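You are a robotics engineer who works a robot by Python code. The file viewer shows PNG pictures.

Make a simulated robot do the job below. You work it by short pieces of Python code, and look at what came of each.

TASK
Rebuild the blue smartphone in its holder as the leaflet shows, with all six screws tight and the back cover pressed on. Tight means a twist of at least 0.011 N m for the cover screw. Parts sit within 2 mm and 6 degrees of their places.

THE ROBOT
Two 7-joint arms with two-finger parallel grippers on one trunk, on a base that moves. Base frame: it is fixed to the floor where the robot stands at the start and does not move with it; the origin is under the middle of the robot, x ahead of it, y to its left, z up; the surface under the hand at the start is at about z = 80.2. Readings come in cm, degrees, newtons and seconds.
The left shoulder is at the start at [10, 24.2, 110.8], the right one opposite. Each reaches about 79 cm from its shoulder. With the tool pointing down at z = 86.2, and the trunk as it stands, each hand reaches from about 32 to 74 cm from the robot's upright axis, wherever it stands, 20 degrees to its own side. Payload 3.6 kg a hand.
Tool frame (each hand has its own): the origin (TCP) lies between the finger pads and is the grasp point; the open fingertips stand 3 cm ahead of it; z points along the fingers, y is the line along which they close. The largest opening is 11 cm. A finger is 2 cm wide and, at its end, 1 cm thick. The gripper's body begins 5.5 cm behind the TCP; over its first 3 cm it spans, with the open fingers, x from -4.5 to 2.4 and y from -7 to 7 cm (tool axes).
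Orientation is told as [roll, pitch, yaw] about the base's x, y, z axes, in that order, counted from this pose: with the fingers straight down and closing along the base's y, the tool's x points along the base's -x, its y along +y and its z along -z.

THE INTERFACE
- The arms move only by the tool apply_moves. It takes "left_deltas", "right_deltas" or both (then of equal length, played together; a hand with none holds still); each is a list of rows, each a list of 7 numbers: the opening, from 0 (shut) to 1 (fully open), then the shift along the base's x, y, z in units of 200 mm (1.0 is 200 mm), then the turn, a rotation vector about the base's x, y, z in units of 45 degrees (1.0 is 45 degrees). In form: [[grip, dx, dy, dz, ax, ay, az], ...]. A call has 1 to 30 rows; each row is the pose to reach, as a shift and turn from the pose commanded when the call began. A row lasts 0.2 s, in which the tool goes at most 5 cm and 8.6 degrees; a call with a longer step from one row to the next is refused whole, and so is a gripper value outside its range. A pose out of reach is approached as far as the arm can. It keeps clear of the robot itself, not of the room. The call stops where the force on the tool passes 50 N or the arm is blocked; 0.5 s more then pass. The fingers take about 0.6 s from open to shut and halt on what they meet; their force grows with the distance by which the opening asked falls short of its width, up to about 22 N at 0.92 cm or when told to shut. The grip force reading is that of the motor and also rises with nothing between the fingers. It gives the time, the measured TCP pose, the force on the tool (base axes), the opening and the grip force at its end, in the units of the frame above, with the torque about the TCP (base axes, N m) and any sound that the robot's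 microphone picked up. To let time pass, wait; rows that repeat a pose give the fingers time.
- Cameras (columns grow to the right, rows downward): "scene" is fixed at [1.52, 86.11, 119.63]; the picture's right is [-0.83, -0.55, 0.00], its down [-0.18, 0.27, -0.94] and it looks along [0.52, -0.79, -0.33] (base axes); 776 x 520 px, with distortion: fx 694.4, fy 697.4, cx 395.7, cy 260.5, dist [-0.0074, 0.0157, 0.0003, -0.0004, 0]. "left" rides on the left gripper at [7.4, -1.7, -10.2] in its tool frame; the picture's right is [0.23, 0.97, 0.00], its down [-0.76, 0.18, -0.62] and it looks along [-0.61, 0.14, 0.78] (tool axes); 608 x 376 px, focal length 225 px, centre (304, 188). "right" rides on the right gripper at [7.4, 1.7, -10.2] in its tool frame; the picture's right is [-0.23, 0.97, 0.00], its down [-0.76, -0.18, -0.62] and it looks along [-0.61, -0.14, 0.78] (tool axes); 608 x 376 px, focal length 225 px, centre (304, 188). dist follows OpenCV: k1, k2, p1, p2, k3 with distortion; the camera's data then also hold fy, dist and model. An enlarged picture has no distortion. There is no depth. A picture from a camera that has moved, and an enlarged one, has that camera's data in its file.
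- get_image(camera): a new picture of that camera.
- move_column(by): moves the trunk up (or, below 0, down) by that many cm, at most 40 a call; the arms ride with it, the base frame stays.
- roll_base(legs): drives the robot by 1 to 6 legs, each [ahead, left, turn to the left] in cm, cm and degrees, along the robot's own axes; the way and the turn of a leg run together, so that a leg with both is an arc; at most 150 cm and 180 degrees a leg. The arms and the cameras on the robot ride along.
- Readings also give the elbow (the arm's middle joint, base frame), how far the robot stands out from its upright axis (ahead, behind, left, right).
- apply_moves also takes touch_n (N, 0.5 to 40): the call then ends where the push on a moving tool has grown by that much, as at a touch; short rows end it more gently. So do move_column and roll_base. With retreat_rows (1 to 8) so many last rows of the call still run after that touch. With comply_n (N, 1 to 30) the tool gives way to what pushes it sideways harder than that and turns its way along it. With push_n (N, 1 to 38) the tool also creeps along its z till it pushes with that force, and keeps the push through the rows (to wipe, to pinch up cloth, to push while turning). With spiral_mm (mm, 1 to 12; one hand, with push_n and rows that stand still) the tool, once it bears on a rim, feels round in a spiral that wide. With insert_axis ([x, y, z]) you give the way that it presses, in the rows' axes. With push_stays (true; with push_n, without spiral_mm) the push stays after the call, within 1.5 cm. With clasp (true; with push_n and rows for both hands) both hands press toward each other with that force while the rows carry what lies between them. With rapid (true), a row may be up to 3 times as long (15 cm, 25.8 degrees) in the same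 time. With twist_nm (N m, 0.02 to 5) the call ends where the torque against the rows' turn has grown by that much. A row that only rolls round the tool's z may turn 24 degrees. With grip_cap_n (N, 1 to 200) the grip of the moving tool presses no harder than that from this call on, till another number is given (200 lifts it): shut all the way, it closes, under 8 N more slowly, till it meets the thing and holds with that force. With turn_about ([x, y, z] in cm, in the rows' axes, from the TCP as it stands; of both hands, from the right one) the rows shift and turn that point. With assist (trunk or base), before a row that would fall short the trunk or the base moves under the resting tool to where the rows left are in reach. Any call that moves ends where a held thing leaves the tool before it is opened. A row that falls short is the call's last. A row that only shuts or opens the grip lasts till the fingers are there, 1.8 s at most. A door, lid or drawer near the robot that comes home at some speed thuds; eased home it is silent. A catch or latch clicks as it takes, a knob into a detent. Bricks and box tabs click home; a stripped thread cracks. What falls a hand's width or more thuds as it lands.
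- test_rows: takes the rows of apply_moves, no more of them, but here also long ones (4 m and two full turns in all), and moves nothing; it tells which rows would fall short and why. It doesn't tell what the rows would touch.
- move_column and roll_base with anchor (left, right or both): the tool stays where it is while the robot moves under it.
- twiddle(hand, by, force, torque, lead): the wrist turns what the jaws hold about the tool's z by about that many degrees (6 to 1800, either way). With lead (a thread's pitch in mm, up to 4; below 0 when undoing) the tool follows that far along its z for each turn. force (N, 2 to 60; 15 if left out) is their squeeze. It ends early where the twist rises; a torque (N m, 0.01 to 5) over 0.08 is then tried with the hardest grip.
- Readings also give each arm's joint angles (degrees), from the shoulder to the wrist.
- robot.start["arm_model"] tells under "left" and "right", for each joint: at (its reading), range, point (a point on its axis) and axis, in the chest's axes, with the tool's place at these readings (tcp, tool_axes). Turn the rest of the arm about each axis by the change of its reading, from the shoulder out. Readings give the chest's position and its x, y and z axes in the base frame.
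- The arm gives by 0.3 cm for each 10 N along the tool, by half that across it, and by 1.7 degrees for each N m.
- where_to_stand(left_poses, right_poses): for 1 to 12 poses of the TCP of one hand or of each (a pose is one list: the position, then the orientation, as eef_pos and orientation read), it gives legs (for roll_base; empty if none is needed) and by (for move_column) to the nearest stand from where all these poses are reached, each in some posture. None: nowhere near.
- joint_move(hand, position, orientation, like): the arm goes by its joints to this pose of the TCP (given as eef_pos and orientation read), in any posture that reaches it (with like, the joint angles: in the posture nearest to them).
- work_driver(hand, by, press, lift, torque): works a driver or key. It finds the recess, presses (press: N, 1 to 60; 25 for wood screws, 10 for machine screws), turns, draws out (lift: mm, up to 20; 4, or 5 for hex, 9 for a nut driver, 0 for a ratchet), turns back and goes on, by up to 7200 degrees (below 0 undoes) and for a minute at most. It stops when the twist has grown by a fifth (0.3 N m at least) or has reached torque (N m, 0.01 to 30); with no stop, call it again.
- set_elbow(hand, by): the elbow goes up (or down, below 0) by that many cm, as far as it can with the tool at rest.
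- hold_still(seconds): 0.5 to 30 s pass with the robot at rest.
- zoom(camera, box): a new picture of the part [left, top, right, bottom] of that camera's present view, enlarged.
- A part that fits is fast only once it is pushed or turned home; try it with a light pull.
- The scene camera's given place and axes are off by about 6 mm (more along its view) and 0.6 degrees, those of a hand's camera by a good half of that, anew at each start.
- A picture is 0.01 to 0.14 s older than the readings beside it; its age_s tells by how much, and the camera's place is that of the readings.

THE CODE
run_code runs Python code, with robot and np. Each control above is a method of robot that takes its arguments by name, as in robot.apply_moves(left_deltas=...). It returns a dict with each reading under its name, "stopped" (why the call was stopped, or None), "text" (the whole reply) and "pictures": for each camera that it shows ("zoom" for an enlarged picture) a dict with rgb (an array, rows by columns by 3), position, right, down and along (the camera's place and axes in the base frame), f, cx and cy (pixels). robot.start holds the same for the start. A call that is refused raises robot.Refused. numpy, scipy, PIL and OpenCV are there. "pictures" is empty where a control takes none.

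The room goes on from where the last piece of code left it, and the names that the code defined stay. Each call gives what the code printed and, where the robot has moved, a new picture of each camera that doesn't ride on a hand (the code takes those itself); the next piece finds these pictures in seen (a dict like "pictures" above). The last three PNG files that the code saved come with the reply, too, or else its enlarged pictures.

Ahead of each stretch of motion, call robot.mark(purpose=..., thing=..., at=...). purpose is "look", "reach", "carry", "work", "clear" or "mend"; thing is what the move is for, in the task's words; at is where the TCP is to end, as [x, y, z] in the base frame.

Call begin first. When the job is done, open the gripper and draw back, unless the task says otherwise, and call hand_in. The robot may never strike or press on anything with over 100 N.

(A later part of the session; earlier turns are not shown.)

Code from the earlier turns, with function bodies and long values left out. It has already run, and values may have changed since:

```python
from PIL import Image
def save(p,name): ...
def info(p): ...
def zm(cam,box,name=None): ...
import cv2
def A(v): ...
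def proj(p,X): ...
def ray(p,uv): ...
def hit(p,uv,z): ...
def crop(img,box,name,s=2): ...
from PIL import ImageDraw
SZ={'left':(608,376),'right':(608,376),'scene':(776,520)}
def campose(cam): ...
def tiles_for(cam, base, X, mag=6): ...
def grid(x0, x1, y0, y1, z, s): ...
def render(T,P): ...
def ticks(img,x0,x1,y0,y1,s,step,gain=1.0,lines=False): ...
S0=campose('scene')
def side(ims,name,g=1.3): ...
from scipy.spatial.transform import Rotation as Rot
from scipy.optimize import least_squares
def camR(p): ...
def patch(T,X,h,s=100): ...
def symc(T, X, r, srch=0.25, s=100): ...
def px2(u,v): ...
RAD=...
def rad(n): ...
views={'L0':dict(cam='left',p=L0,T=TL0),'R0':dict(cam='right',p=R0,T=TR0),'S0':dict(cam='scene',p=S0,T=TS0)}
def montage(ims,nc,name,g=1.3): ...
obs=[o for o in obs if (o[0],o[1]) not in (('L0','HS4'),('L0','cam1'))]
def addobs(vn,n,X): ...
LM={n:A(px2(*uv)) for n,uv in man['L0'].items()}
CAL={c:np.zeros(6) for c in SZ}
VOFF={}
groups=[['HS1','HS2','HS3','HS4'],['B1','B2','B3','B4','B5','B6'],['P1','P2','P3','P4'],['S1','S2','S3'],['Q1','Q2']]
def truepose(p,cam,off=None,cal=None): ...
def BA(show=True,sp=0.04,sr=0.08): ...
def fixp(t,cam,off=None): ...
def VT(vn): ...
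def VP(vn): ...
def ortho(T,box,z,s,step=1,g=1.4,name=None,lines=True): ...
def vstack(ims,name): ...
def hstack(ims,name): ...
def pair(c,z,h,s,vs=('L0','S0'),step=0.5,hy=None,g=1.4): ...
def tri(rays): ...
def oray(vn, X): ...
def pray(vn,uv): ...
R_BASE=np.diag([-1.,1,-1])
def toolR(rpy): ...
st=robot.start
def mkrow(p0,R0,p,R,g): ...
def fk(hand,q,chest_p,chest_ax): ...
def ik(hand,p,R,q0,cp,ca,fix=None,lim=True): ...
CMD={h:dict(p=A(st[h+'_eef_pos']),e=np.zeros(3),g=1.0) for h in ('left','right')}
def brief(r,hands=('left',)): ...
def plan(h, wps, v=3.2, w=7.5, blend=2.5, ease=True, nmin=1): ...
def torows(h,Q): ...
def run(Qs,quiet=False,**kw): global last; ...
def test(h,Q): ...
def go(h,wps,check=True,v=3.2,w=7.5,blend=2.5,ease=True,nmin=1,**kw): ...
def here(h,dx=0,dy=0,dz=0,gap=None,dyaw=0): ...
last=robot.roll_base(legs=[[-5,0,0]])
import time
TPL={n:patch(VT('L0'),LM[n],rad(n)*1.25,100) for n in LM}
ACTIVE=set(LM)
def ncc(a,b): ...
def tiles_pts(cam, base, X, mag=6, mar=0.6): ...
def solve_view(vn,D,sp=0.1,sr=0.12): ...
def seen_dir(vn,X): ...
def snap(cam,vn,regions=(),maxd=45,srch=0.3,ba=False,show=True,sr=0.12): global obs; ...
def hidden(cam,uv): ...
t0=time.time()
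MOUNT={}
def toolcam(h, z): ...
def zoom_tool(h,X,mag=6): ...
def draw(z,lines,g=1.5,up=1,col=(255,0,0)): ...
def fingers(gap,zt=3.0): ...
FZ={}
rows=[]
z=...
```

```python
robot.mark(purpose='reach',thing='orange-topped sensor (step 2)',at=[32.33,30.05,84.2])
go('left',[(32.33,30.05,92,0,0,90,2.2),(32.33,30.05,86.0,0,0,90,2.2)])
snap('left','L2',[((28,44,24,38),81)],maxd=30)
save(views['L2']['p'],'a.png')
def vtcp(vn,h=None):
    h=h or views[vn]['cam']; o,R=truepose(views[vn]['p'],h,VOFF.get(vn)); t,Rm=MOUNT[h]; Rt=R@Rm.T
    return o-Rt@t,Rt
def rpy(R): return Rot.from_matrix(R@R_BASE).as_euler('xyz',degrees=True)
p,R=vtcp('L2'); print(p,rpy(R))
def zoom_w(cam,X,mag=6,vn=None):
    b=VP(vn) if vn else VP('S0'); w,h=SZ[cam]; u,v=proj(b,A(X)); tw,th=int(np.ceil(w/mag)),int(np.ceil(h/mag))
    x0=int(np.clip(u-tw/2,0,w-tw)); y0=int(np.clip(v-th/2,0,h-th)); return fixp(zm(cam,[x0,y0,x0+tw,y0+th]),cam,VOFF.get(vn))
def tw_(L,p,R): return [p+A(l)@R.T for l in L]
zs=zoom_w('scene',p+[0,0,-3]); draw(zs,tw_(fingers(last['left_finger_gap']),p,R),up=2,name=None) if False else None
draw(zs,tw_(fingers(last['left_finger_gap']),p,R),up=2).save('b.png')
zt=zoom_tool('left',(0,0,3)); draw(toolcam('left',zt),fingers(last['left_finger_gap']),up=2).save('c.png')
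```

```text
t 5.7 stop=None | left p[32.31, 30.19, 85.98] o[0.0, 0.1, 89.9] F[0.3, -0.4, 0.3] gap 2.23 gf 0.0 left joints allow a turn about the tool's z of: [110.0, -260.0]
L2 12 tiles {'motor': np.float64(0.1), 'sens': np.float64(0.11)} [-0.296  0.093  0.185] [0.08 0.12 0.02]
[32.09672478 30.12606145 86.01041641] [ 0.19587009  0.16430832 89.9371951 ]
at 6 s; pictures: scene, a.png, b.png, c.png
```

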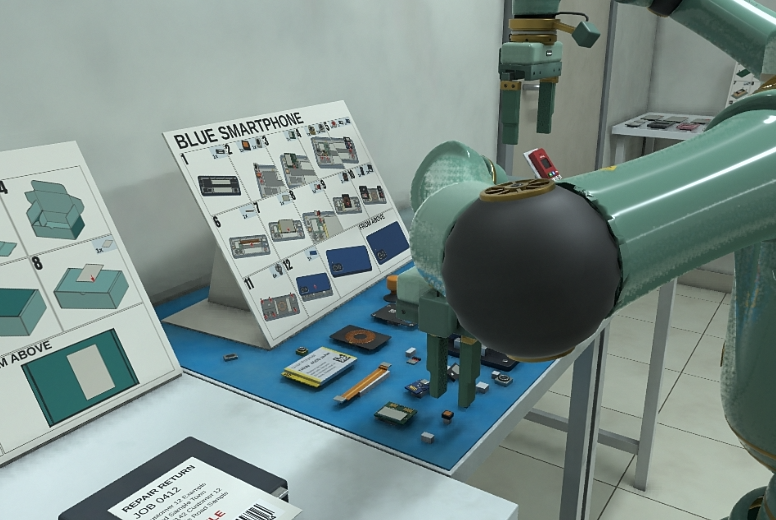

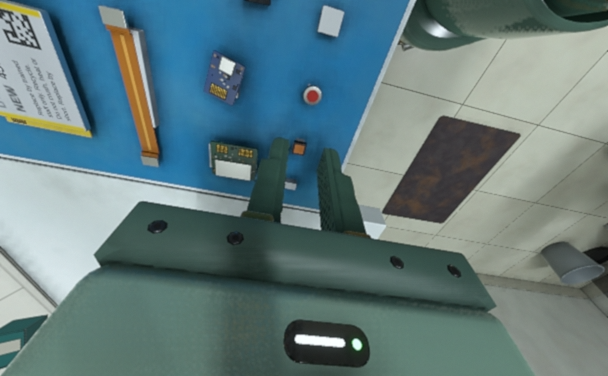

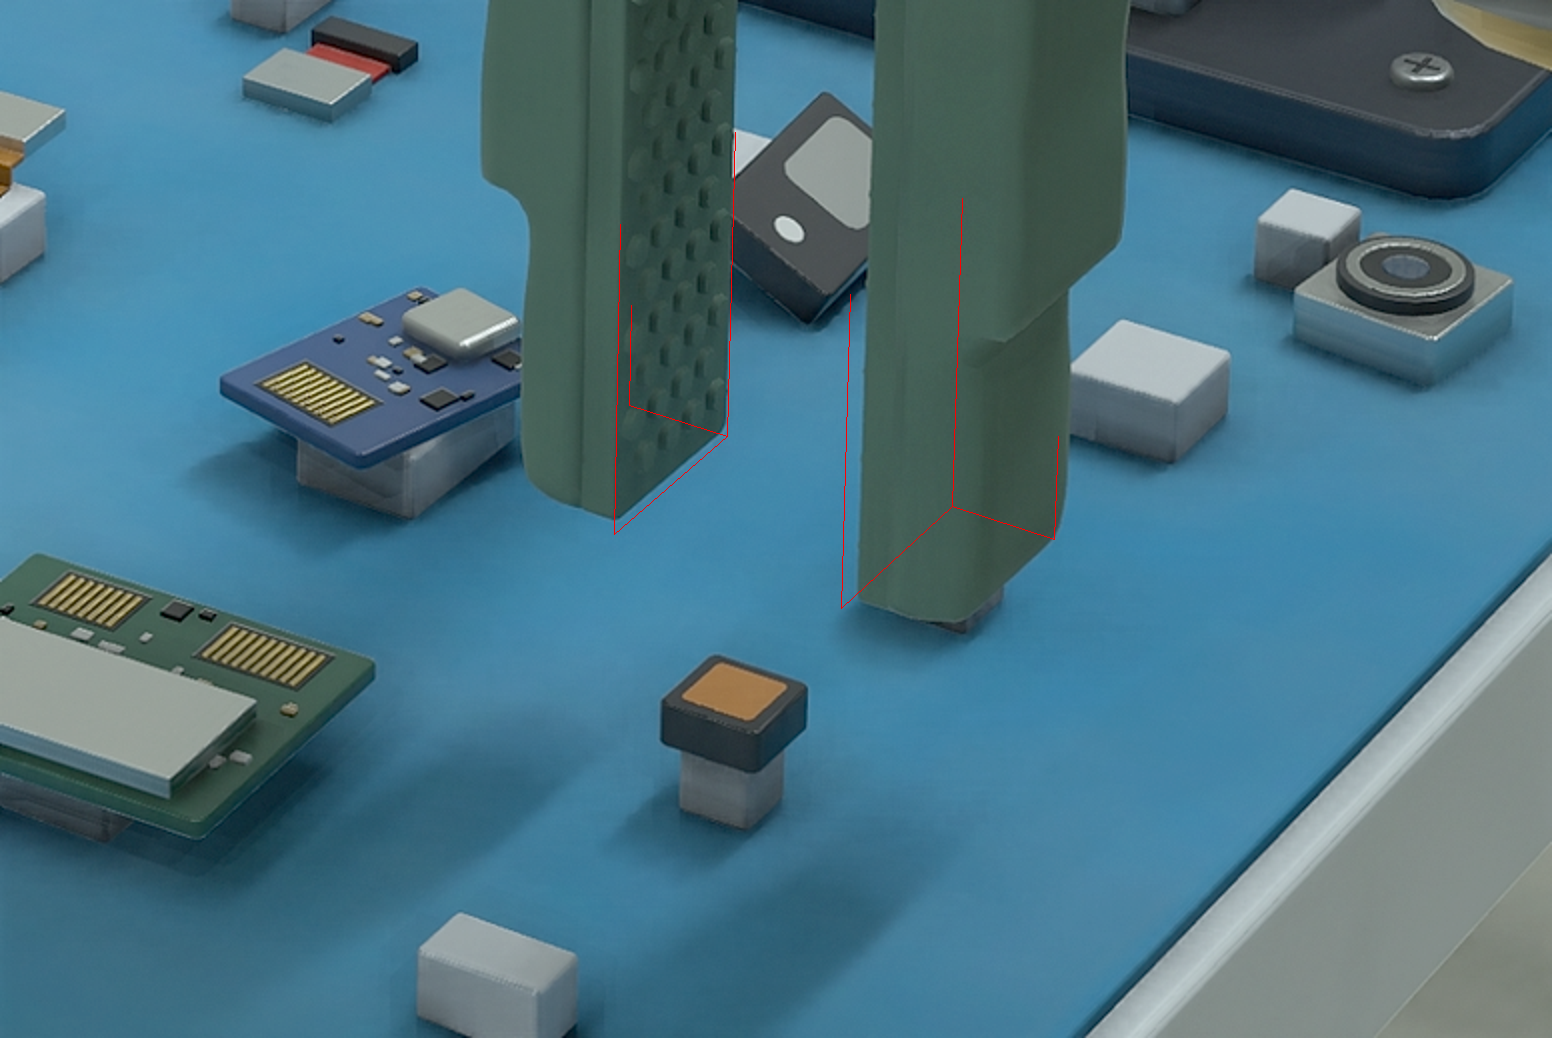

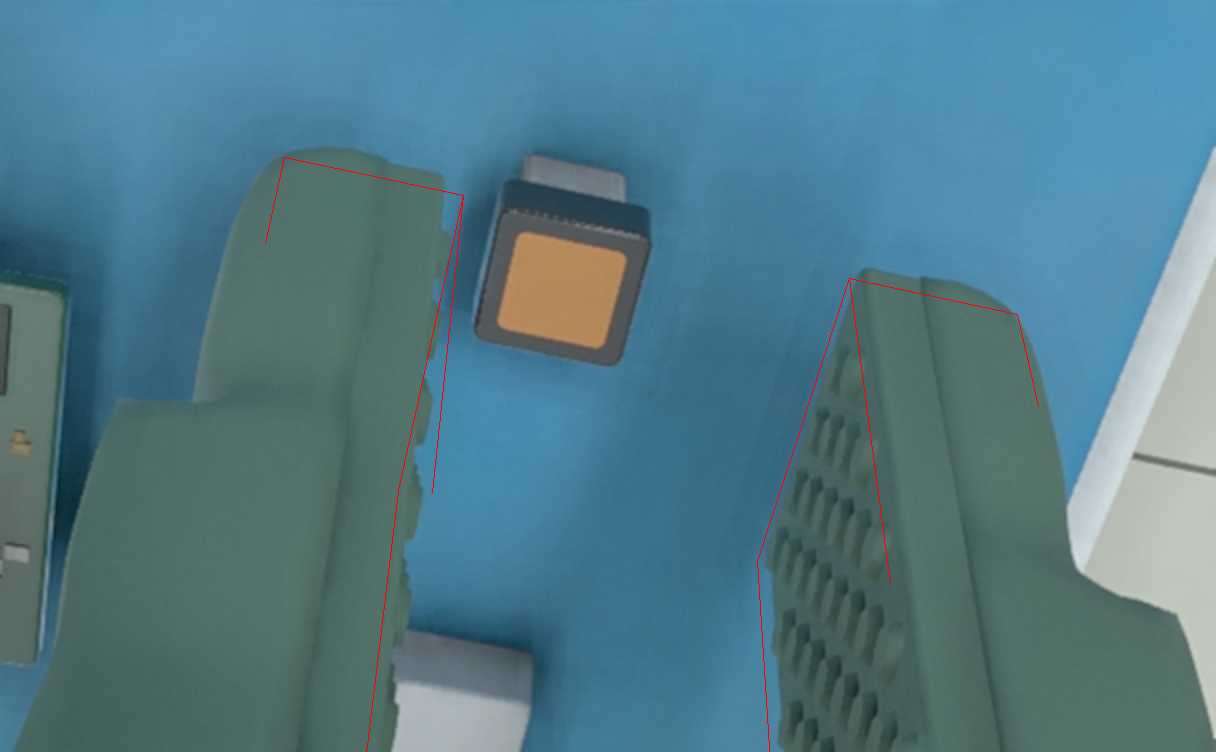

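```python
new={'rEar':((32.3,34.4,81.0),.75),'rCam':((32.3,22.5,81.0),.85),'rGold':((32.3,19.0,81.0),.5),'rCon':((43.6,19.45,81.0),.85),
 'mbA':((38.1,32.0,81.15),.42),'mbB':((36.3,31.95,81.15),.42),'cbA':((38.37,27.68,81.12),.5),'usb':((37.83,26.03,81.35),.55),'con':((42.5,21.2,80.45),.48),
 'fxA':((43.6,34.3,81.3),.55),'fxB':((43.8,25.0,81.3),.55)}
ims=[]
for n,(X,r) in new.items():
    RAD[n]=r; rs=[]
    for vn in ('L0','S0','L2'):
        TT=VT(vn); Y,q=symc(TT,X,r,0.3 if r<.6 else 0.35,s=60 if r>.6 else 100)
        im=patch(TT,Y,1.0,50).copy(); im[49:51,49:51]=(255,0,0); ims.append(im); rs.append((vn,Y,q))
    print(n,[(v,np.round(Y,2).tolist(),round(float(q),2)) for v,Y,q in rs]); new[n]=rs
montage(ims,12,'a.png')
```

```text
rEar [('L0', [32.33, 34.41, 81.0], 0.93), ('S0', [32.3, 34.52, 81.0], 0.82), ('L2', [32.29, 34.37, 81.0], 0.81)]
rCam [('L0', [32.3, 22.46, 81.0], 0.95), ('S0', [32.26, 22.56, 81.0], 0.82), ('L2', [32.34, 22.45, 81.0], 0.91)]
rGold [('L0', [32.3, 18.97, 81.0], 0.92), ('S0', [32.26, 19.08, 81.0], 0.86), ('L2', [32.0, 18.71, 81.0], 0.0)]
rCon [('L0', [43.74, 19.43, 81.0], 0.88), ('S0', [43.68, 19.58, 81.0], 0.81), ('L2', [43.26, 19.11, 81.0], 0.0)]
mbA [('L0', [38.09, 31.93, 81.15], 0.77), ('S0', [38.14, 31.93, 81.15], 0.77), ('L2', [38.13, 31.9, 81.15], 0.89)]
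mbB [('L0', [36.24, 31.88, 81.15], 0.84), ('S0', [36.35, 31.88, 81.15], 0.77), ('L2', [36.28, 31.85, 81.15], 0.91)]
cbA [('L0', [38.41, 27.65, 81.12], 0.77), ('S0', [38.38, 27.63, 81.12], 0.88), ('L2', [38.4, 27.64, 81.12], 0.87)]
usb [('L0', [37.8, 25.97, 81.35], 0.97), ('S0', [37.79, 25.99, 81.35], 0.47), ('L2', [37.83, 25.95, 81.35], 0.96)]
con [('L0', [42.55, 21.16, 80.45], 0.82), ('S0', [42.61, 21.13, 80.45], 0.65), ('L2', [42.2, 20.9, 80.45], 0.0)]
fxA [('L0', [43.58, 34.29, 81.3], 0.88), ('S0', [43.69, 34.17, 81.3], 0.39), ('L2', [43.66, 34.26, 81.3], 0.27)]
fxB [('L0', [43.81, 24.99, 81.3], 0.76), ('S0', [43.88, 24.89, 81.3], 0.42), ('L2', [43.5, 25.02, 81.3], 0.54)]
at 6 s; pictures: a.png
```

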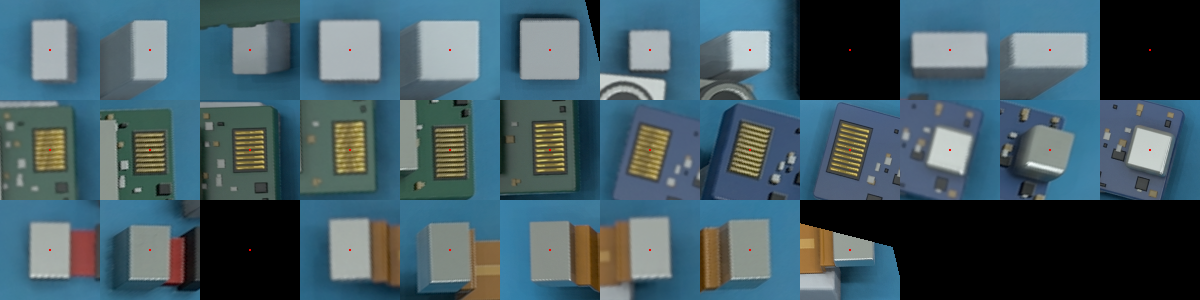

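```python
def tmatch(TT,X,tpl,srch,sg=1.5):
    h=tpl.shape[0]/200; k=int(round(srch*100))
    big=patch(TT,X,h+k/100,100); m=cv2.matchTemplate(cv2.GaussianBlur(big,(0,0),sg),cv2.GaussianBlur(tpl,(0,0),sg),cv2.TM_CCOEFF_NORMED)
    _,q,_,(j,i)=cv2.minMaxLoc(m); di=dj=0
    if 0<i<m.shape[0]-1 and 0<j<m.shape[1]-1:
        f=lambda a,b,c:0.5*(a-c)/(a-2*b+c-1e-9)
        di=f(m[i-1,j],m[i,j],m[i+1,j]); dj=f(m[i,j-1],m[i,j],m[i,j+1])
    else: q=min(q,0.3)
    return A(X)+[-(i+di-(m.shape[0]-1)/2)/100,-(j+dj-(m.shape[1]-1)/2)/100,0],q
TM=set()
def addlm(n,X,r,ref,others,srch=0.15):
    global obs
    RAD[n]=r/1.25; LM[n]=A(X); TPL[n]=patch(VT(ref),LM[n],r,100); TM.add(n); ACTIVE.add(n)
    obs=[o for o in obs if o[1]!=n]; obs.append((ref,n,seen_dir(ref,X))); out=[]
    for vn in others:
        Y,q=tmatch(VT(vn),X,TPL[n],srch); out.append((vn,np.round(Y-X,2)[:2].tolist(),round(q,2)))
        if q>0.7: obs.append((vn,n,seen_dir(vn,Y)))
    print(n,out)
addlm('mbA',(38.13,31.9,81.14),.5,'L2',['L0','L1','S0']); addlm('mbB',(36.28,31.85,81.14),.6,'L2',['L0','L1','S0']); addlm('cbA',(38.4,27.64,81.12),.6,'L2',['L0','L1','S0'])
addlm('usb',(37.83,25.95,81.35),.5,'L2',['L0','L1'])
groups.append(['mbA','mbB'])
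import inspect
def snap(cam,vn,regions=(),maxd=30,srch=0.35,ba=False,show=True,sr=0.12,redo=False,skip=()):
    global obs
    if not redo:
        p=campose(cam); views[vn]=dict(cam=cam,p=p,T=[],st=last,cmd={h:(CMD[h]['p'].copy(),CMD[h]['e'].copy()) for h in CMD}); VOFF[vn]=np.zeros(6)
        if cam=='scene': del VOFF[vn]
        b=VP(vn)
        for bx,z in regions: views[vn]['T']+=tiles_for(cam,b,grid(*bx,z,3))
    if cam=='scene': return
    b=VP(vn); T=views[vn]['T']
    def covered(X):
        for t in VT(vn):
            uv=proj(t,X+A([[.6,.6,0],[.6,-.6,0],[-.6,.6,0],[-.6,-.6,0]]))
            if (uv>0).all() and (uv[:,0]<608).all() and (uv[:,1]<376).all(): return True
        return False
    names=[n for n in sorted(ACTIVE) if n not in skip and np.linalg.norm(LM[n]-b['position'])<maxd and (LM[n]-b['position'])@b['along']>3 and (np.abs(proj(b,LM[n])-[304,188])<[298,182]).all() and not hidden(cam,proj(b,LM[n]))]
    if not redo: T+=tiles_pts(cam,b,[LM[n] for n in names if not covered(LM[n])])
    for it,s_ in enumerate((srch,0.08)):
        D={}; TT=VT(vn)
        for n in names:
            if it==0 or n in TM:
                X,q=tmatch(TT,LM[n],TPL[n],s_)
                if q<0.7: continue
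            else:
                X,q=symc(TT,LM[n],rad(n),s_)
                if q<0.45 or ncc(patch(TT,X,rad(n)*1.25,100),TPL[n])<0.6: continue
            D[n]=seen_dir(vn,X)
        if len(D)==0: print(vn,'no landmarks'); return
        E=solve_view(vn,D,sr=sr)
    obs=[o for o in obs if o[0]!=vn]+[(vn,n,D[n]) for n in D if E[n]<0.07]
    if show:
        p_,R_=vtcp(vn); print(vn,{n:round(float(e*10),2) for n,e in E.items()},'tcp',np.round(p_,3),np.round(rpy(R_),2),'minus cmd',np.round(p_-views[vn]['cmd'][cam][0],3))
    if ba: BA(sp=0.1,sr=0.12)
obs=[o for o in obs if (o[0],o[1])!=('L0','HS4')]
BA(sp=0.1,sr=0.12)
p,R=vtcp('L2'); print(p,rpy(R))
FO=[('left',zt,2.23,-1,1,(445/2,174/2)),('left',zt,2.23,1,1,(863/2,267/2)),('left',zt,2.23,1,-1,(772/2,548/2)),
 ('left',FZ['left',-1],11,-1,1,(425/1.3,113/1.3)),('left',FZ['left',-1],11,-1,-1,(424/1.3,325/1.3)),('left',FZ['left',1],11,1,1,(404/1.3,128/1.3)),('left',FZ['left',1],11,1,-1,(316/1.3,294/1.3))]
zs_raw=dict(zs); zs_raw.update({k:S0[k] for k in ('position','right','down','along')})
SO=[(2.23,-1,-1,(615/2,520/2)),(2.23,-1,1,(725/2,428/2)),(2.23,1,-1,(858/2,603/2))]
M0=[MOUNT['left'][0].copy(),MOUNT['left'][1].copy()]
def fres(x):
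    MOUNT['left']=[M0[0]+x[:3],Rot.from_rotvec(x[3:6]).as_matrix()@M0[1]]; r=[]
    for h,z,g,sy,sx,uv in FO: r.append(proj(toolcam(h,z),(sx*x[6],sy*(g/2+x[7]),3))-uv)
    p,R=vtcp('L2')
    for g,sy,sx,uv in SO: r.append(proj(fixp(zs_raw,'scene'),p+R@A((sx*x[6],sy*(g/2+x[7]),3)))-uv)
    r.append(x[3:6]/np.radians(.15))
    return np.concatenate(r)
s=least_squares(fres,[0,0,0,0,0,0,1,.08]); print(np.round(s.x[:3],3),np.round(np.degrees(s.x[3:6]),2),s.x[6:],np.round(fres(s.x),1))
p,R=vtcp('L2'); print(p,rpy(R),LM['sens'],LM['B2'],LM['Q1'])
```

```text
mbA [('L0', [-0.04, 0.03], 0.89), ('L1', [-0.04, 0.02], 0.8), ('S0', [-0.03, 0.02], 0.75)]
mbB [('L0', [-0.04, 0.02], 0.9), ('L1', [-0.04, 0.02], 0.83), ('S0', [-0.03, 0.01], 0.57)]
cbA [('L0', [-0.03, 0.02], 0.88), ('L1', [-0.03, 0.01], 0.83), ('S0', [-0.02, -0.03], 0.75)]
usb [('L0', [-0.04, 0.02], 0.99), ('L1', [-0.04, 0.03], 0.97)]
left [ 0.082 -0.023 -0.524] [-0.1  -0.   -0.23]
right [0.207 0.091 0.543] [-0.42  0.08  0.04]
scene [-0.872 -0.35   0.143] [0.1  0.34 0.03]
L0 32 rms mm 0.08 worst cam1 0.19 (array([-0.026, -0.02 ,  0.043]), array([-0.09, -0.06, -0.01]))
R0 13 rms mm 0.09 worst ear 0.29 (array([ 0.016, -0.051, -0.084]), array([ 0.07, -0.04, -0.03]))
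S0 27 rms mm 0.06 worst ear 0.12 
L1 25 rms mm 0.06 worst motor 0.19 (array([-0.045, -0.024, -0.023]), array([0.05, 0.09, 0.01]))
R1 17 rms mm 0.05 worst ear 0.13 (array([0.057, 0.069, 0.024]), array([-0.07, -0.06,  0.03]))
L2 6 rms mm 0.06 worst sens 0.11 (array([-0.045,  0.014,  0.045]), array([0.06, 0.01, 0.04]))
[32.26620483 30.19937634 85.92407989] [2.68592307e-02 1.29097021e-01 8.99449155e+01]
[-0.147 -0.006  0.025] [-0.08  0.07 -0.13] [0.98141402 0.08122083] [ 0.8  0.8  0.2 -0.5 -0.8 -0.6  0.2  1.6 -0.4 -1.6  2.1 -1.1 -0.2  0.8
 -1.3  1.  -0.4 -0.4 -1.4 -0.5 -0.5  0.5 -0.9]
[32.29315155 30.06924139 85.95668639] [-5.44535444e-02  5.95531598e-02  8.98107100e+01] [32.53284906 30.51455924 81.3316802 ] [40.57633029 10.62495255 82.39393971] [ 67.2610984  -16.91925907  80.29531063]
at 6 s; pictures: none, as the robot has not moved
```

```python
from scipy.ndimage import map_coordinates
def rectfit(TT,c,yaw,lx,ly,srch=0.06,sides='nsew',frac=0.75,s=150,it=2,ret=False,fixed=False):
    # level rectangle at height c[2]; lx along its own x, ly along its own y; n=+x s=-x w=+y e=-y
    c=A(c).copy(); h=np.hypot(lx,ly)/2+srch+0.15
    if h>3: s=min(s,80)
    c0=c.copy(); raw=patch(TT,c0,h,s); im=cv2.GaussianBlur(raw.astype(np.float32),(0,0),1.0*s/100)
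    im=np.sqrt(im+5); hh=im.shape[0]/s/2
    def samp(P):
        rc=[(c0[0]+h-P[...,0])*s-.5,(c0[1]+h-P[...,1])*s-.5]
        return np.stack([map_coordinates(im[...,k],rc,order=1) for k in range(3)],-1)
    x=A([c[0],c[1],yaw,lx,ly])
    for k in range(it):
        a=np.radians(x[2]); ex=A([np.cos(a),np.sin(a)]); ey=A([-np.sin(a),np.cos(a)]); pts=[]
        w=srch if k==0 else min(srch,0.035); tt=np.arange(-w,w+1e-6,0.004)
        for sd in sides:
            n,t,d,l={'n':(ex,ey,x[3],x[4]),'s':(-ex,ey,x[3],x[4]),'w':(ey,ex,x[4],x[3]),'e':(-ey,ex,x[4],x[3])}[sd]
            u=np.linspace(-l/2*frac,l/2*frac,48)
            P=x[:2]+n*d/2+u[:,None,None]*t+tt[None,:,None]*n
            V=samp(P).reshape(8,6,len(tt),3).mean(1); G=np.linalg.norm(np.gradient(V,axis=1),axis=2)
            for j in range(8):
                i=G[j].argmax()
                if 0<i<len(tt)-1:
                    lo,hi=max(i-5,0),min(i+6,len(tt)); ww=np.maximum(G[j,lo:hi]-0.7*G[j,i],0)
                    pts.append((sd,x[:2]+n*(d/2+(ww*tt[lo:hi]).sum()/ww.sum())+t*u.reshape(8,6).mean(1)[j]))
        def res(y):
            a=np.radians(y[2]); ex=A([np.cos(a),np.sin(a)]); ey=A([-np.sin(a),np.cos(a)])
            r=[{'n':(q-y[:2])@ex-y[3]/2,'s':-(q-y[:2])@ex-y[3]/2,'w':(q-y[:2])@ey-y[4]/2,'e':-(q-y[:2])@ey-y[4]/2}[sd] for sd,q in pts]
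            kx=30 if fixed or not('n' in sides and 's' in sides) else .01; ky=30 if fixed or not('w' in sides and 'e' in sides) else .01
            return np.concatenate([r,[(y[3]-lx)*kx,(y[4]-ly)*ky,(y[0]-c[0])*.003,(y[1]-c[1])*.003]])
        so=least_squares(res,x,loss='cauchy',f_scale=0.008); x=so.x
    e=np.median(np.abs(so.fun[:-4]))
    if ret:
        img=Image.fromarray((255*(raw/255.)**(1/1.4)).astype(np.uint8)); d=ImageDraw.Draw(img)
        q=rect((x[0],x[1],c[2]),*x[2:]); d.line([((c0[1]+h-v[1])*s-.5,(c0[0]+h-v[0])*s-.5) for v in q],fill=(255,0,0))
        return x,e,np.asarray(img.resize((400,400),Image.BICUBIC))
    return x,e
def rect(c,yaw,lx,ly):
    a=np.radians(yaw); ex=A([np.cos(a),np.sin(a),0]); ey=A([-np.sin(a),np.cos(a),0])
    return A([A(c)+i*ex*lx/2+j*ey*ly/2 for i,j in ((1,1),(1,-1),(-1,-1),(-1,1),(1,1))])
def phone():
    B=A([LM['B%d'%i] for i in range(1,7)]); o=B.mean(0)
    ey=(B[0]+B[3]-B[2]-B[5]); ey[2]=0; ey/=np.linalg.norm(ey); ex=np.cross(ey,[0,0,1])
    return o,np.stack([ex,ey,[0,0,1]],1),np.degrees(np.arctan2(ex[1],ex[0]))
def PW(x): o,R,_=phone(); return o+R@A(x)
def WP(X): o,R,_=phone(); return R.T@(A(X)-o)
print(phone()); print([np.round(WP(LM['B%d'%i]),3).tolist() for i in range(1,7)])
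ims=[]
for z,l in ((LM['sens'][2],.73),(LM['sens'][2]-.01,.97)):
    x,e,im=rectfit(VT('L2'),(LM['sens'][0],LM['sens'][1],z),0,l,l,ret=True); print(np.round(x,3),e); ims.append(im)
# pockets in the phone frame (origin: mean of boss tops)
o_old=A([37.26,8.555,82.42])
PK={'sens':(37.385,14.155,1.04,1.05),'ear':(38.98,14.155,1.65,1.05),'cam1':(35.39,13.22,1.64,1.64),'cam2':(35.38,11.57,1.25,1.25),'motor':(35.3,0.66,1.24,1.24),'spk':(39.23,0.7,1.53,2.72),'mb':(38.27,11.86,3.62,3.14),'cb':(37.24,0.7,2.03,2.72)}
PKF={}
for n,(x_,y_,lx,ly) in PK.items():
    for vn in ('L0','L1','R1'):
        try:
            x,e,im=rectfit(VT(vn),PW((x_-o_old[0],y_-o_old[1],-0.285)),phone()[2],lx,ly,srch=0.08,ret=True)
            print(n,vn,np.round(WP((x[0],x[1],0))[:2],3),np.round(x[2:],3),round(e,4))
            if vn=='L1': ims.append(im)
        except Exception as ex: print(n,vn,'-')
montage(ims,5,'a.png',1)
```

```text
(array([37.46566157,  8.53378282, 82.39433669]), array([[ 0.99999471,  0.00325364,  0.        ],
       [-0.00325364,  0.99999471,  0.        ],
       [ 0.        ,  0.        ,  1.        ]]), np.float64(-0.1864199865657296))
[[3.108, 5.852, -0.0], [3.104, 2.101, -0.0], [3.102, -7.951, 0.001], [-3.109, 5.858, 0.0], [-3.101, 2.102, -0.0], [-3.104, -7.962, -0.0]]
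[32.56  30.51  -0.163  0.71   0.713] 0.0002459911945443538
[32.564 30.502  0.254  0.982  0.966] 0.0012281919375713435
sens L0 [0.099 5.612] [-0.233  1.042  1.043] 0.0006
sens L1 [0.097 5.617] [-0.171  1.036  1.044] 0.0009
numpy/_core/fromnumeric.py:3860: RuntimeWarning: Mean of empty slice.
  return _methods._mean(a, axis=axis, dtype=dtype,
numpy/_core/_methods.py:144: RuntimeWarning: invalid value encountered in scalar divide
  ret = ret.dtype.type(ret / rcount)
sens R1 [0.125 5.6  ] [-0.186  1.04   1.05 ] nan
ear L0 [1.698 5.611] [-0.224  1.642  1.044] 0.0008
ear L1 [1.695 5.616] [-0.178  1.635  1.045] 0.0012
ear R1 [1.706 5.589] [-0.139  1.649  1.052] 0.0004
cam1 L0 [-1.901  4.662] [-0.175  1.645  1.643] 0.0005
cam1 L1 [-1.903  4.668] [-0.136  1.638  1.643] 0.0007
cam1 R1 [-1.87   4.665] [-0.186  1.64   1.64 ] nan
cam2 L0 [-1.901  3.012] [-0.174  1.245  1.242] 0.0006
cam2 L1 [-1.902  3.018] [-0.229  1.239  1.241] 0.0007
cam2 R1 [-1.88   3.015] [-0.186  1.25   1.25 ] nan
motor L0 [-1.949 -7.939] [-0.162  1.249  1.237] 0.0008
motor L1 [-1.95  -7.934] [-0.192  1.242  1.235] 0.0007
motor R1 [-1.939 -7.955] [-0.345  1.241  1.243] 0.0008
spk L0 [ 2.    -7.892] [-0.177  1.545  2.741] 0.0005
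spk L1 [ 1.999 -7.889] [-0.169  1.538  2.742] 0.0008
spk R1 [ 2.002 -7.902] [-0.186  1.555  2.751] 0.0004
mb L0 [0.998 3.311] [-0.164  3.644  3.145] 0.0003
mb L1 [0.996 3.314] [-0.117  3.637  3.149] 0.001
mb R1 [1.02  3.289] [-0.155  3.62   3.146] 0.0003
cb L0 [-0.    -7.868] [-0.129  2.047  2.789] 0.0005
cb L1 [-1.000e-03 -7.869e+00] [-0.143  2.041  2.783] 0.0006
cb R1 [ 2.000e-03 -7.901e+00] [-0.13   2.056  2.753] 0.0005
at 6 s; pictures: a.png
```

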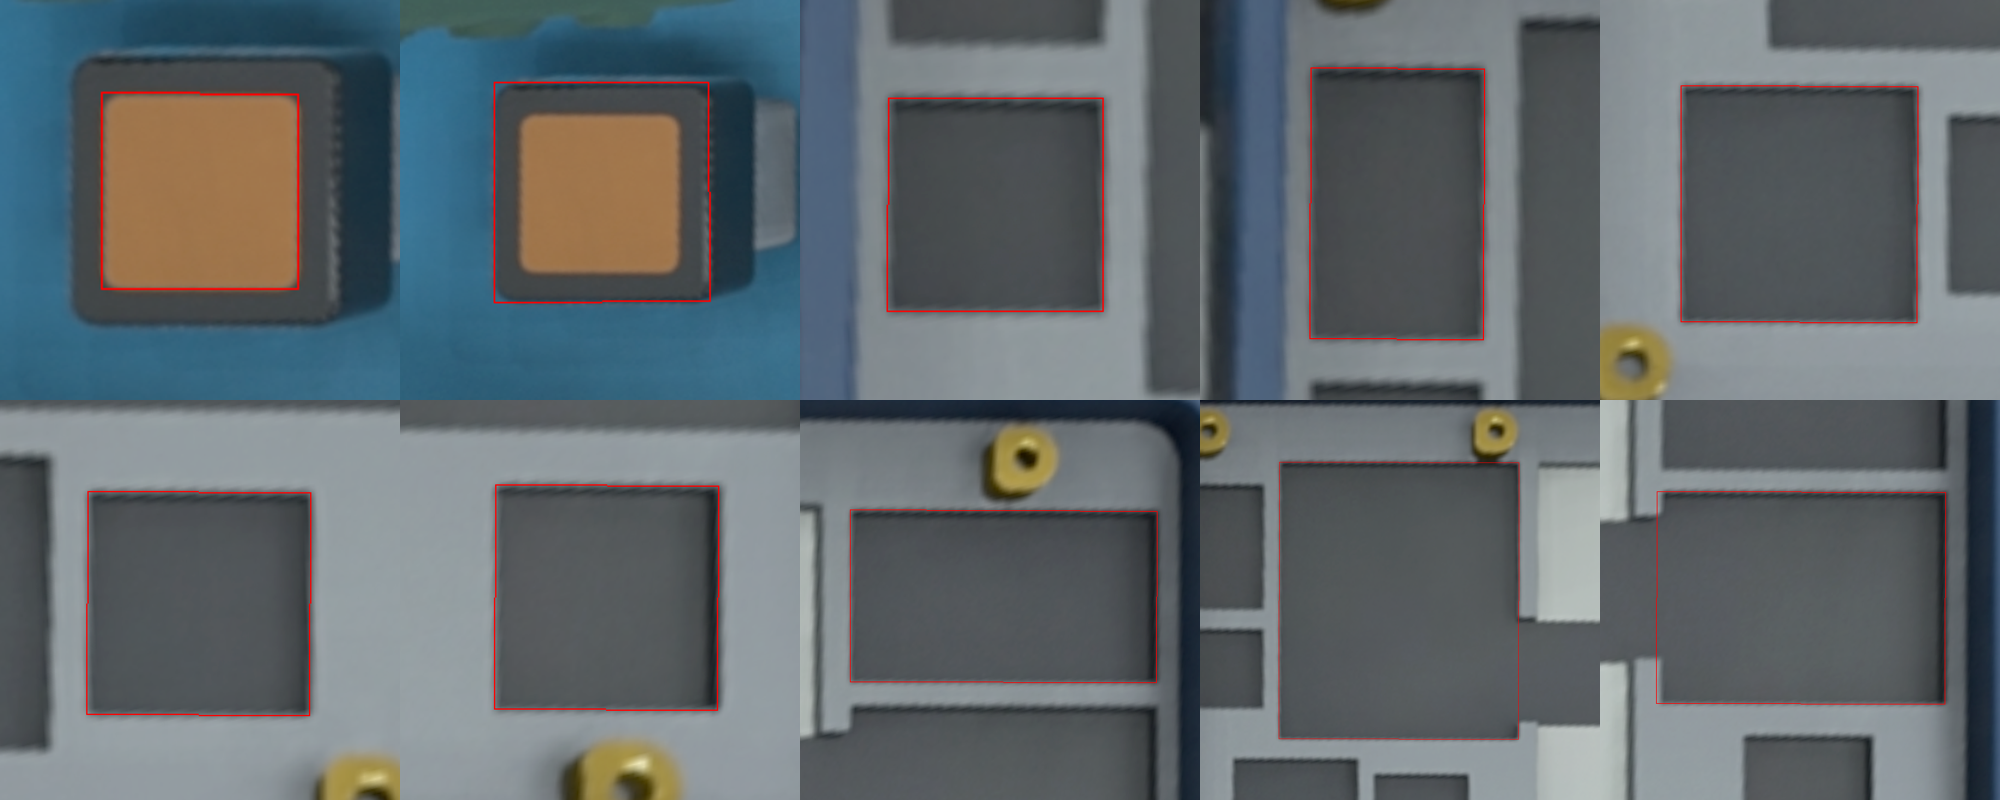

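```python
PKF={'sens':(0.1,5.605),'ear':(1.7,5.605),'cam1':(-1.9,4.655),'cam2':(-1.9,3.005),'motor':(-1.95,-7.945),'spk':(2.0,-7.895),'mb':(1.0,3.305),'cb':(0.0,-7.895)}
BIAS={'left':np.zeros(6),'right':np.zeros(6)}
def setbias(vn):
    h=views[vn]['cam']; p,R=vtcp(vn); cp_,ce=views[vn]['cmd'][h]; de=(ce-rpy(R)+180)%360-180
    BIAS[h]=np.concatenate([cp_-p,de]); return BIAS[h]
def W(h,x,y,z,yaw,gap,roll=0,pitch=0): return np.concatenate([A([x,y,z,roll,pitch,yaw])+BIAS[h],[gap]])
def look(vn,h='left',X=(0,0,3),scene=True,name='a.png',ov=True,up=1.3,extra=()):
    p,R=vtcp(vn); g=last[h+'_finger_gap']; L=tw_(fingers(g),p,R) if ov else []; L=L+list(extra)
    z=zoom_w(h,p+R@A(X),vn=vn); ims=[np.asarray(draw(z,L,up=up*519/376))]
    if scene: ims.append(np.asarray(draw(zoom_w('scene',p+R@A(X)),L,up=up))[:,150:-150])
    hh=min(i.shape[0] for i in ims); hstack([i[:hh] for i in ims],name)
print(setbias('L2'))
go('left',[W('left',32.56,30.06,84.16,89.84,1.6)],v=1.0)
snap('left','L3',[((31,34,29,32),81.3)],maxd=25)
x,e=rectfit(VT('L3'),LM['sens'],0,.71,.71); print(x,e)
look('L3')
```

```text
[ 0.03684845 -0.01924139  0.04331361  0.05445354 -0.05955316  0.18928995]
t 7.8 stop=None | left p[32.63, 30.18, 84.22] o[0.2, 0.1, 90.0] F[0.4, -0.2, 0.5] gap 1.64 gf 0.0 left joints allow a turn about the tool's z of: [110.0, -260.0]
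L3 {'cbA': 0.02, 'mbA': 0.07, 'mbB': 0.05, 'motor': 0.05, 'sens': 0.1, 'usb': 0.04} tcp [32.484 30.058 84.189] [-2.000e-02  7.000e-02  8.983e+01] minus cmd [-0.113  0.017 -0.015]
[32.54177391 30.51043732 -0.0937464   0.70898358  0.71301125] 0.0003480888150777517
at 8 s; pictures: scene, a.png
```

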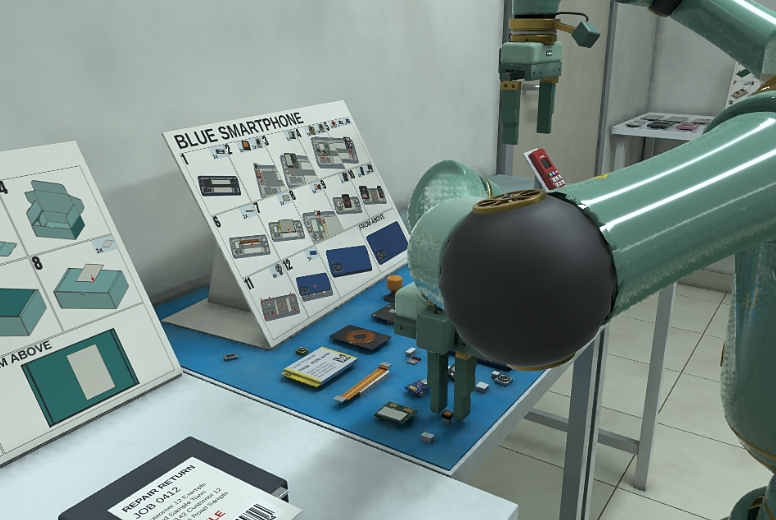

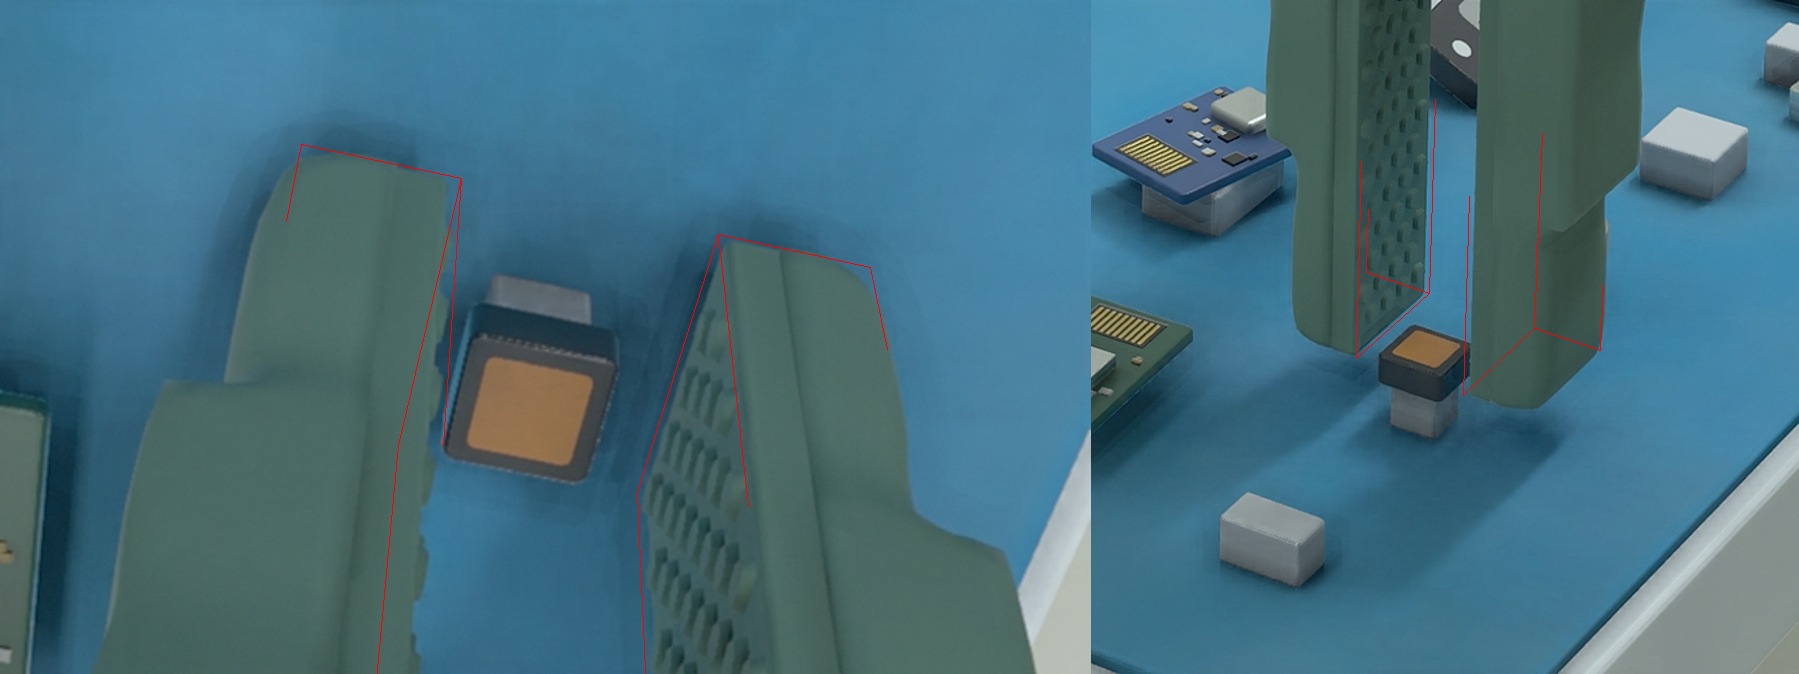

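```python
def grip(h,gap,cap=None,n=1,**kw):
    if cap: kw['grip_cap_n']=cap
    return run({h:np.repeat(here(h,gap=gap)[None],n,0)},**kw)
grip('left',0,4)
snap('left','L4',[((31,34,29,32),81.3)],maxd=25,skip=['sens'])
x,e=rectfit(VT('L4'),LM['sens'],0,.71,.71,srch=.1); print(x,e)
look('L4')
```

```text
t 8.6 stop=None | left p[32.65, 30.14, 84.23] o[0.2, 0.1, 90.0] F[-0.3, -0.1, 0.5] gap 0.98 gf 2.8 left joints allow a turn about the tool's z of: [110.0, -260.0]
L4 {'cbA': 0.01, 'mbA': 0.04, 'mbB': 0.02, 'motor': 0.06, 'usb': 0.02} tcp [32.496 30.008 84.217] [1.000e-02 6.000e-02 8.982e+01] minus cmd [-0.101 -0.032  0.014]
[32.4930224  30.47297217 -0.17531464  0.66520556  0.71196818] 0.0010106929264001585
at 9 s; pictures: scene, a.png
```

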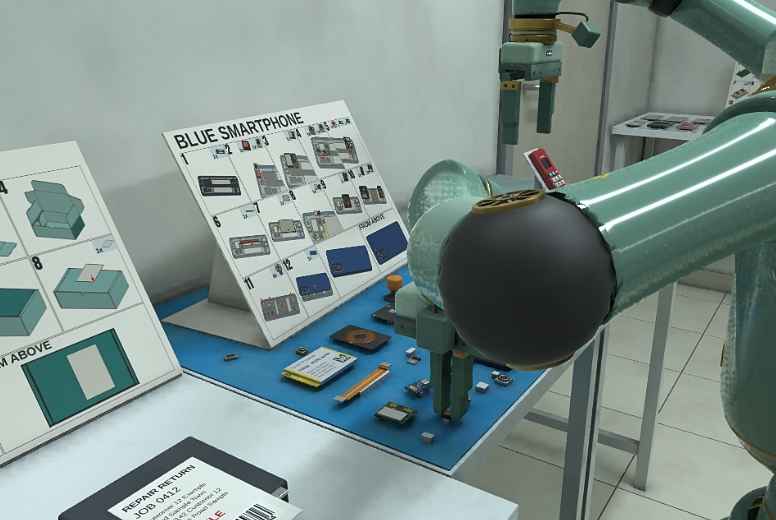

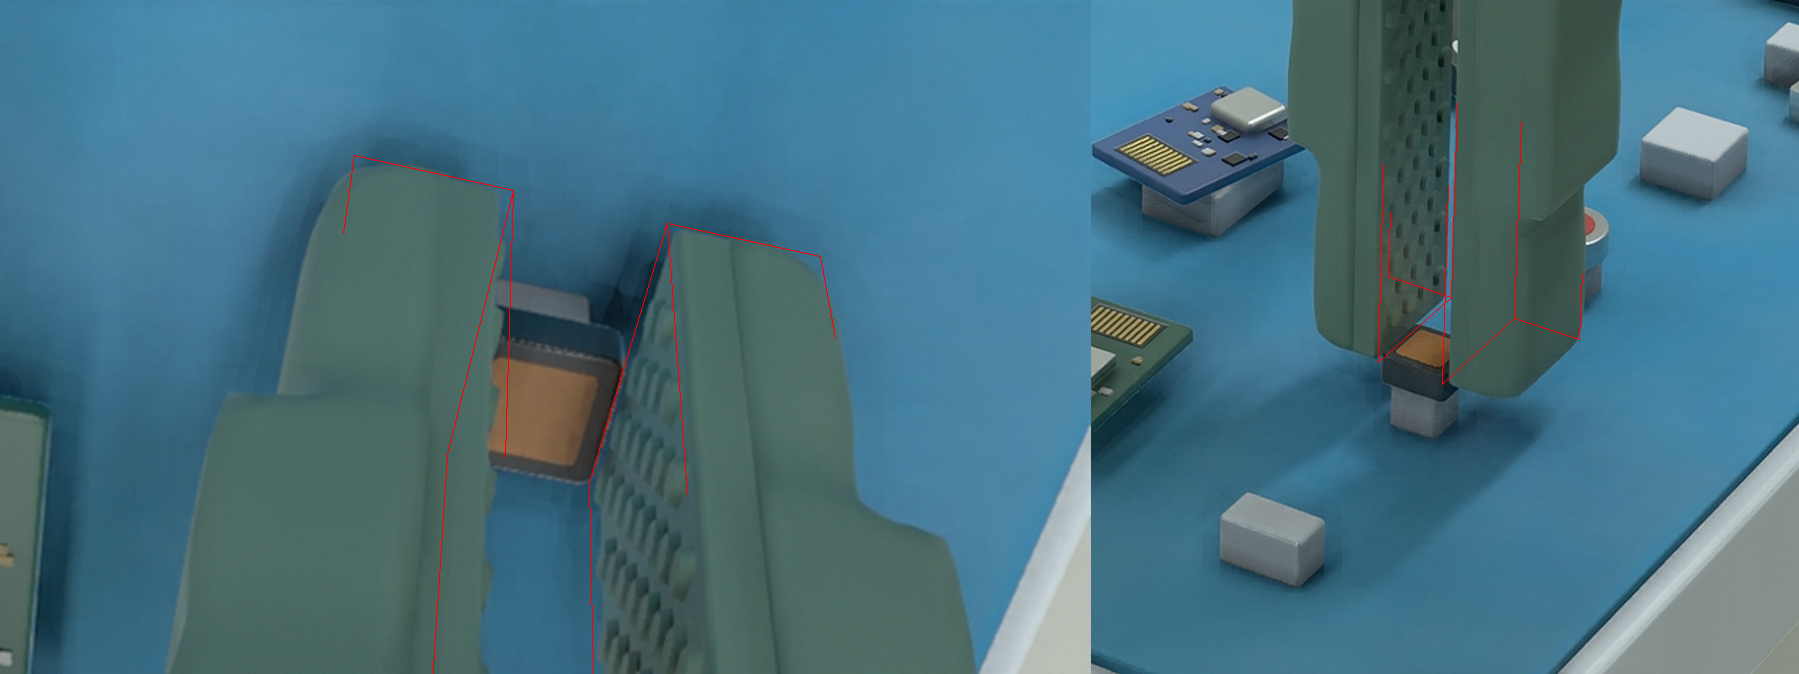

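```python
HELD={}
def sethold(vn,X,yaw):
    h=views[vn]['cam']; p,R=vtcp(vn); HELD[h]=dict(pt=R.T@(A(X)-p),dyaw=yaw-rpy(R)[2]); print('held',np.round(HELD[h]['pt'],3),round(HELD[h]['dyaw'],2))
def held_w(vn):
    h=views[vn]['cam']; p,R=vtcp(vn); return p+R@HELD[h]['pt'],rpy(R)[2]+HELD[h]['dyaw']
def Wp(h,X,yaw,gap=0,roll=0,pitch=0):
    # command that brings the held point to X with the part's yaw
    ty=yaw-HELD[h]['dyaw']; p=A(X)-toolR([roll,pitch,ty])@HELD[h]['pt']; return W(h,*p,ty,gap,roll,pitch)
x,e=rectfit(VT('L4'),(32.51,30.47,LM['sens'][2]),0,.71,.71,sides='swe'); print(x)
sethold('L4',(x[0],x[1],LM['sens'][2]),x[2]); setbias('L4'); ACTIVE.discard('sens')
ZM=-0.28; ZF=-0.46  # mid-frame top and pocket floor under the boss tops
tgt=PW((*PKF['sens'],ZF+0.38)); print(tgt)
robot.mark(purpose='carry',thing='orange-topped sensor (step 2)',at=(tgt+[0,-.46,2.9]).tolist())
go('left',[here('left',dz=3.6),Wp('left',tgt+[0,0,2.8],phone()[2]),Wp('left',tgt+[0,0,0.75],phone()[2])],blend=1.8)
snap('left','L5',[((33.5,41.5,9,15.3),82.2)],maxd=25)
X,yw=held_w('L5'); print(WP(X),yw)
def pk(n,lx,ly,z=None): return rect(PW((*PKF[n],ZM if z is None else z)),phone()[2],lx,ly)
look('L5',extra=[pk('sens',1.05,1.05),rect(X,yw,.71,.71)])
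ortho(VT('L5'),(33.5,41.5,8,15.5),PW((0,0,ZM))[2],110,name='b.png')
```

```text
[32.51541295 30.47289003 -0.42459704  0.71        0.71158486]
held [-0.468 -0.019  2.885] -90.24
[37.58389767 14.13842779 82.31433669]
t 11.1 stop=None | left p[37.74, 13.79, 85.84] o[0.3, 0.1, 90.0] F[0.2, -0.2, 0.2] gap 0.98 gf 2.6 left joints allow a turn about the tool's z of: [140.0, -240.0]
L5 {'B4': 0.19, 'B5': 0.07, 'HS1': 0.15, 'P1': 0.04, 'P2': 0.05, 'P3': 0.03, 'P4': 0.06, 'cam1': 0.08, 'coil': 0.05} tcp [37.586 13.653 85.897] [1.100e-01 5.000e-02 8.985e+01] minus cmd [-0.08  -0.05  -0.039]
[0.116893   5.58455358 0.61687187] -0.39633927184424067
at 11 s; pictures: scene, a.png, b.png
```

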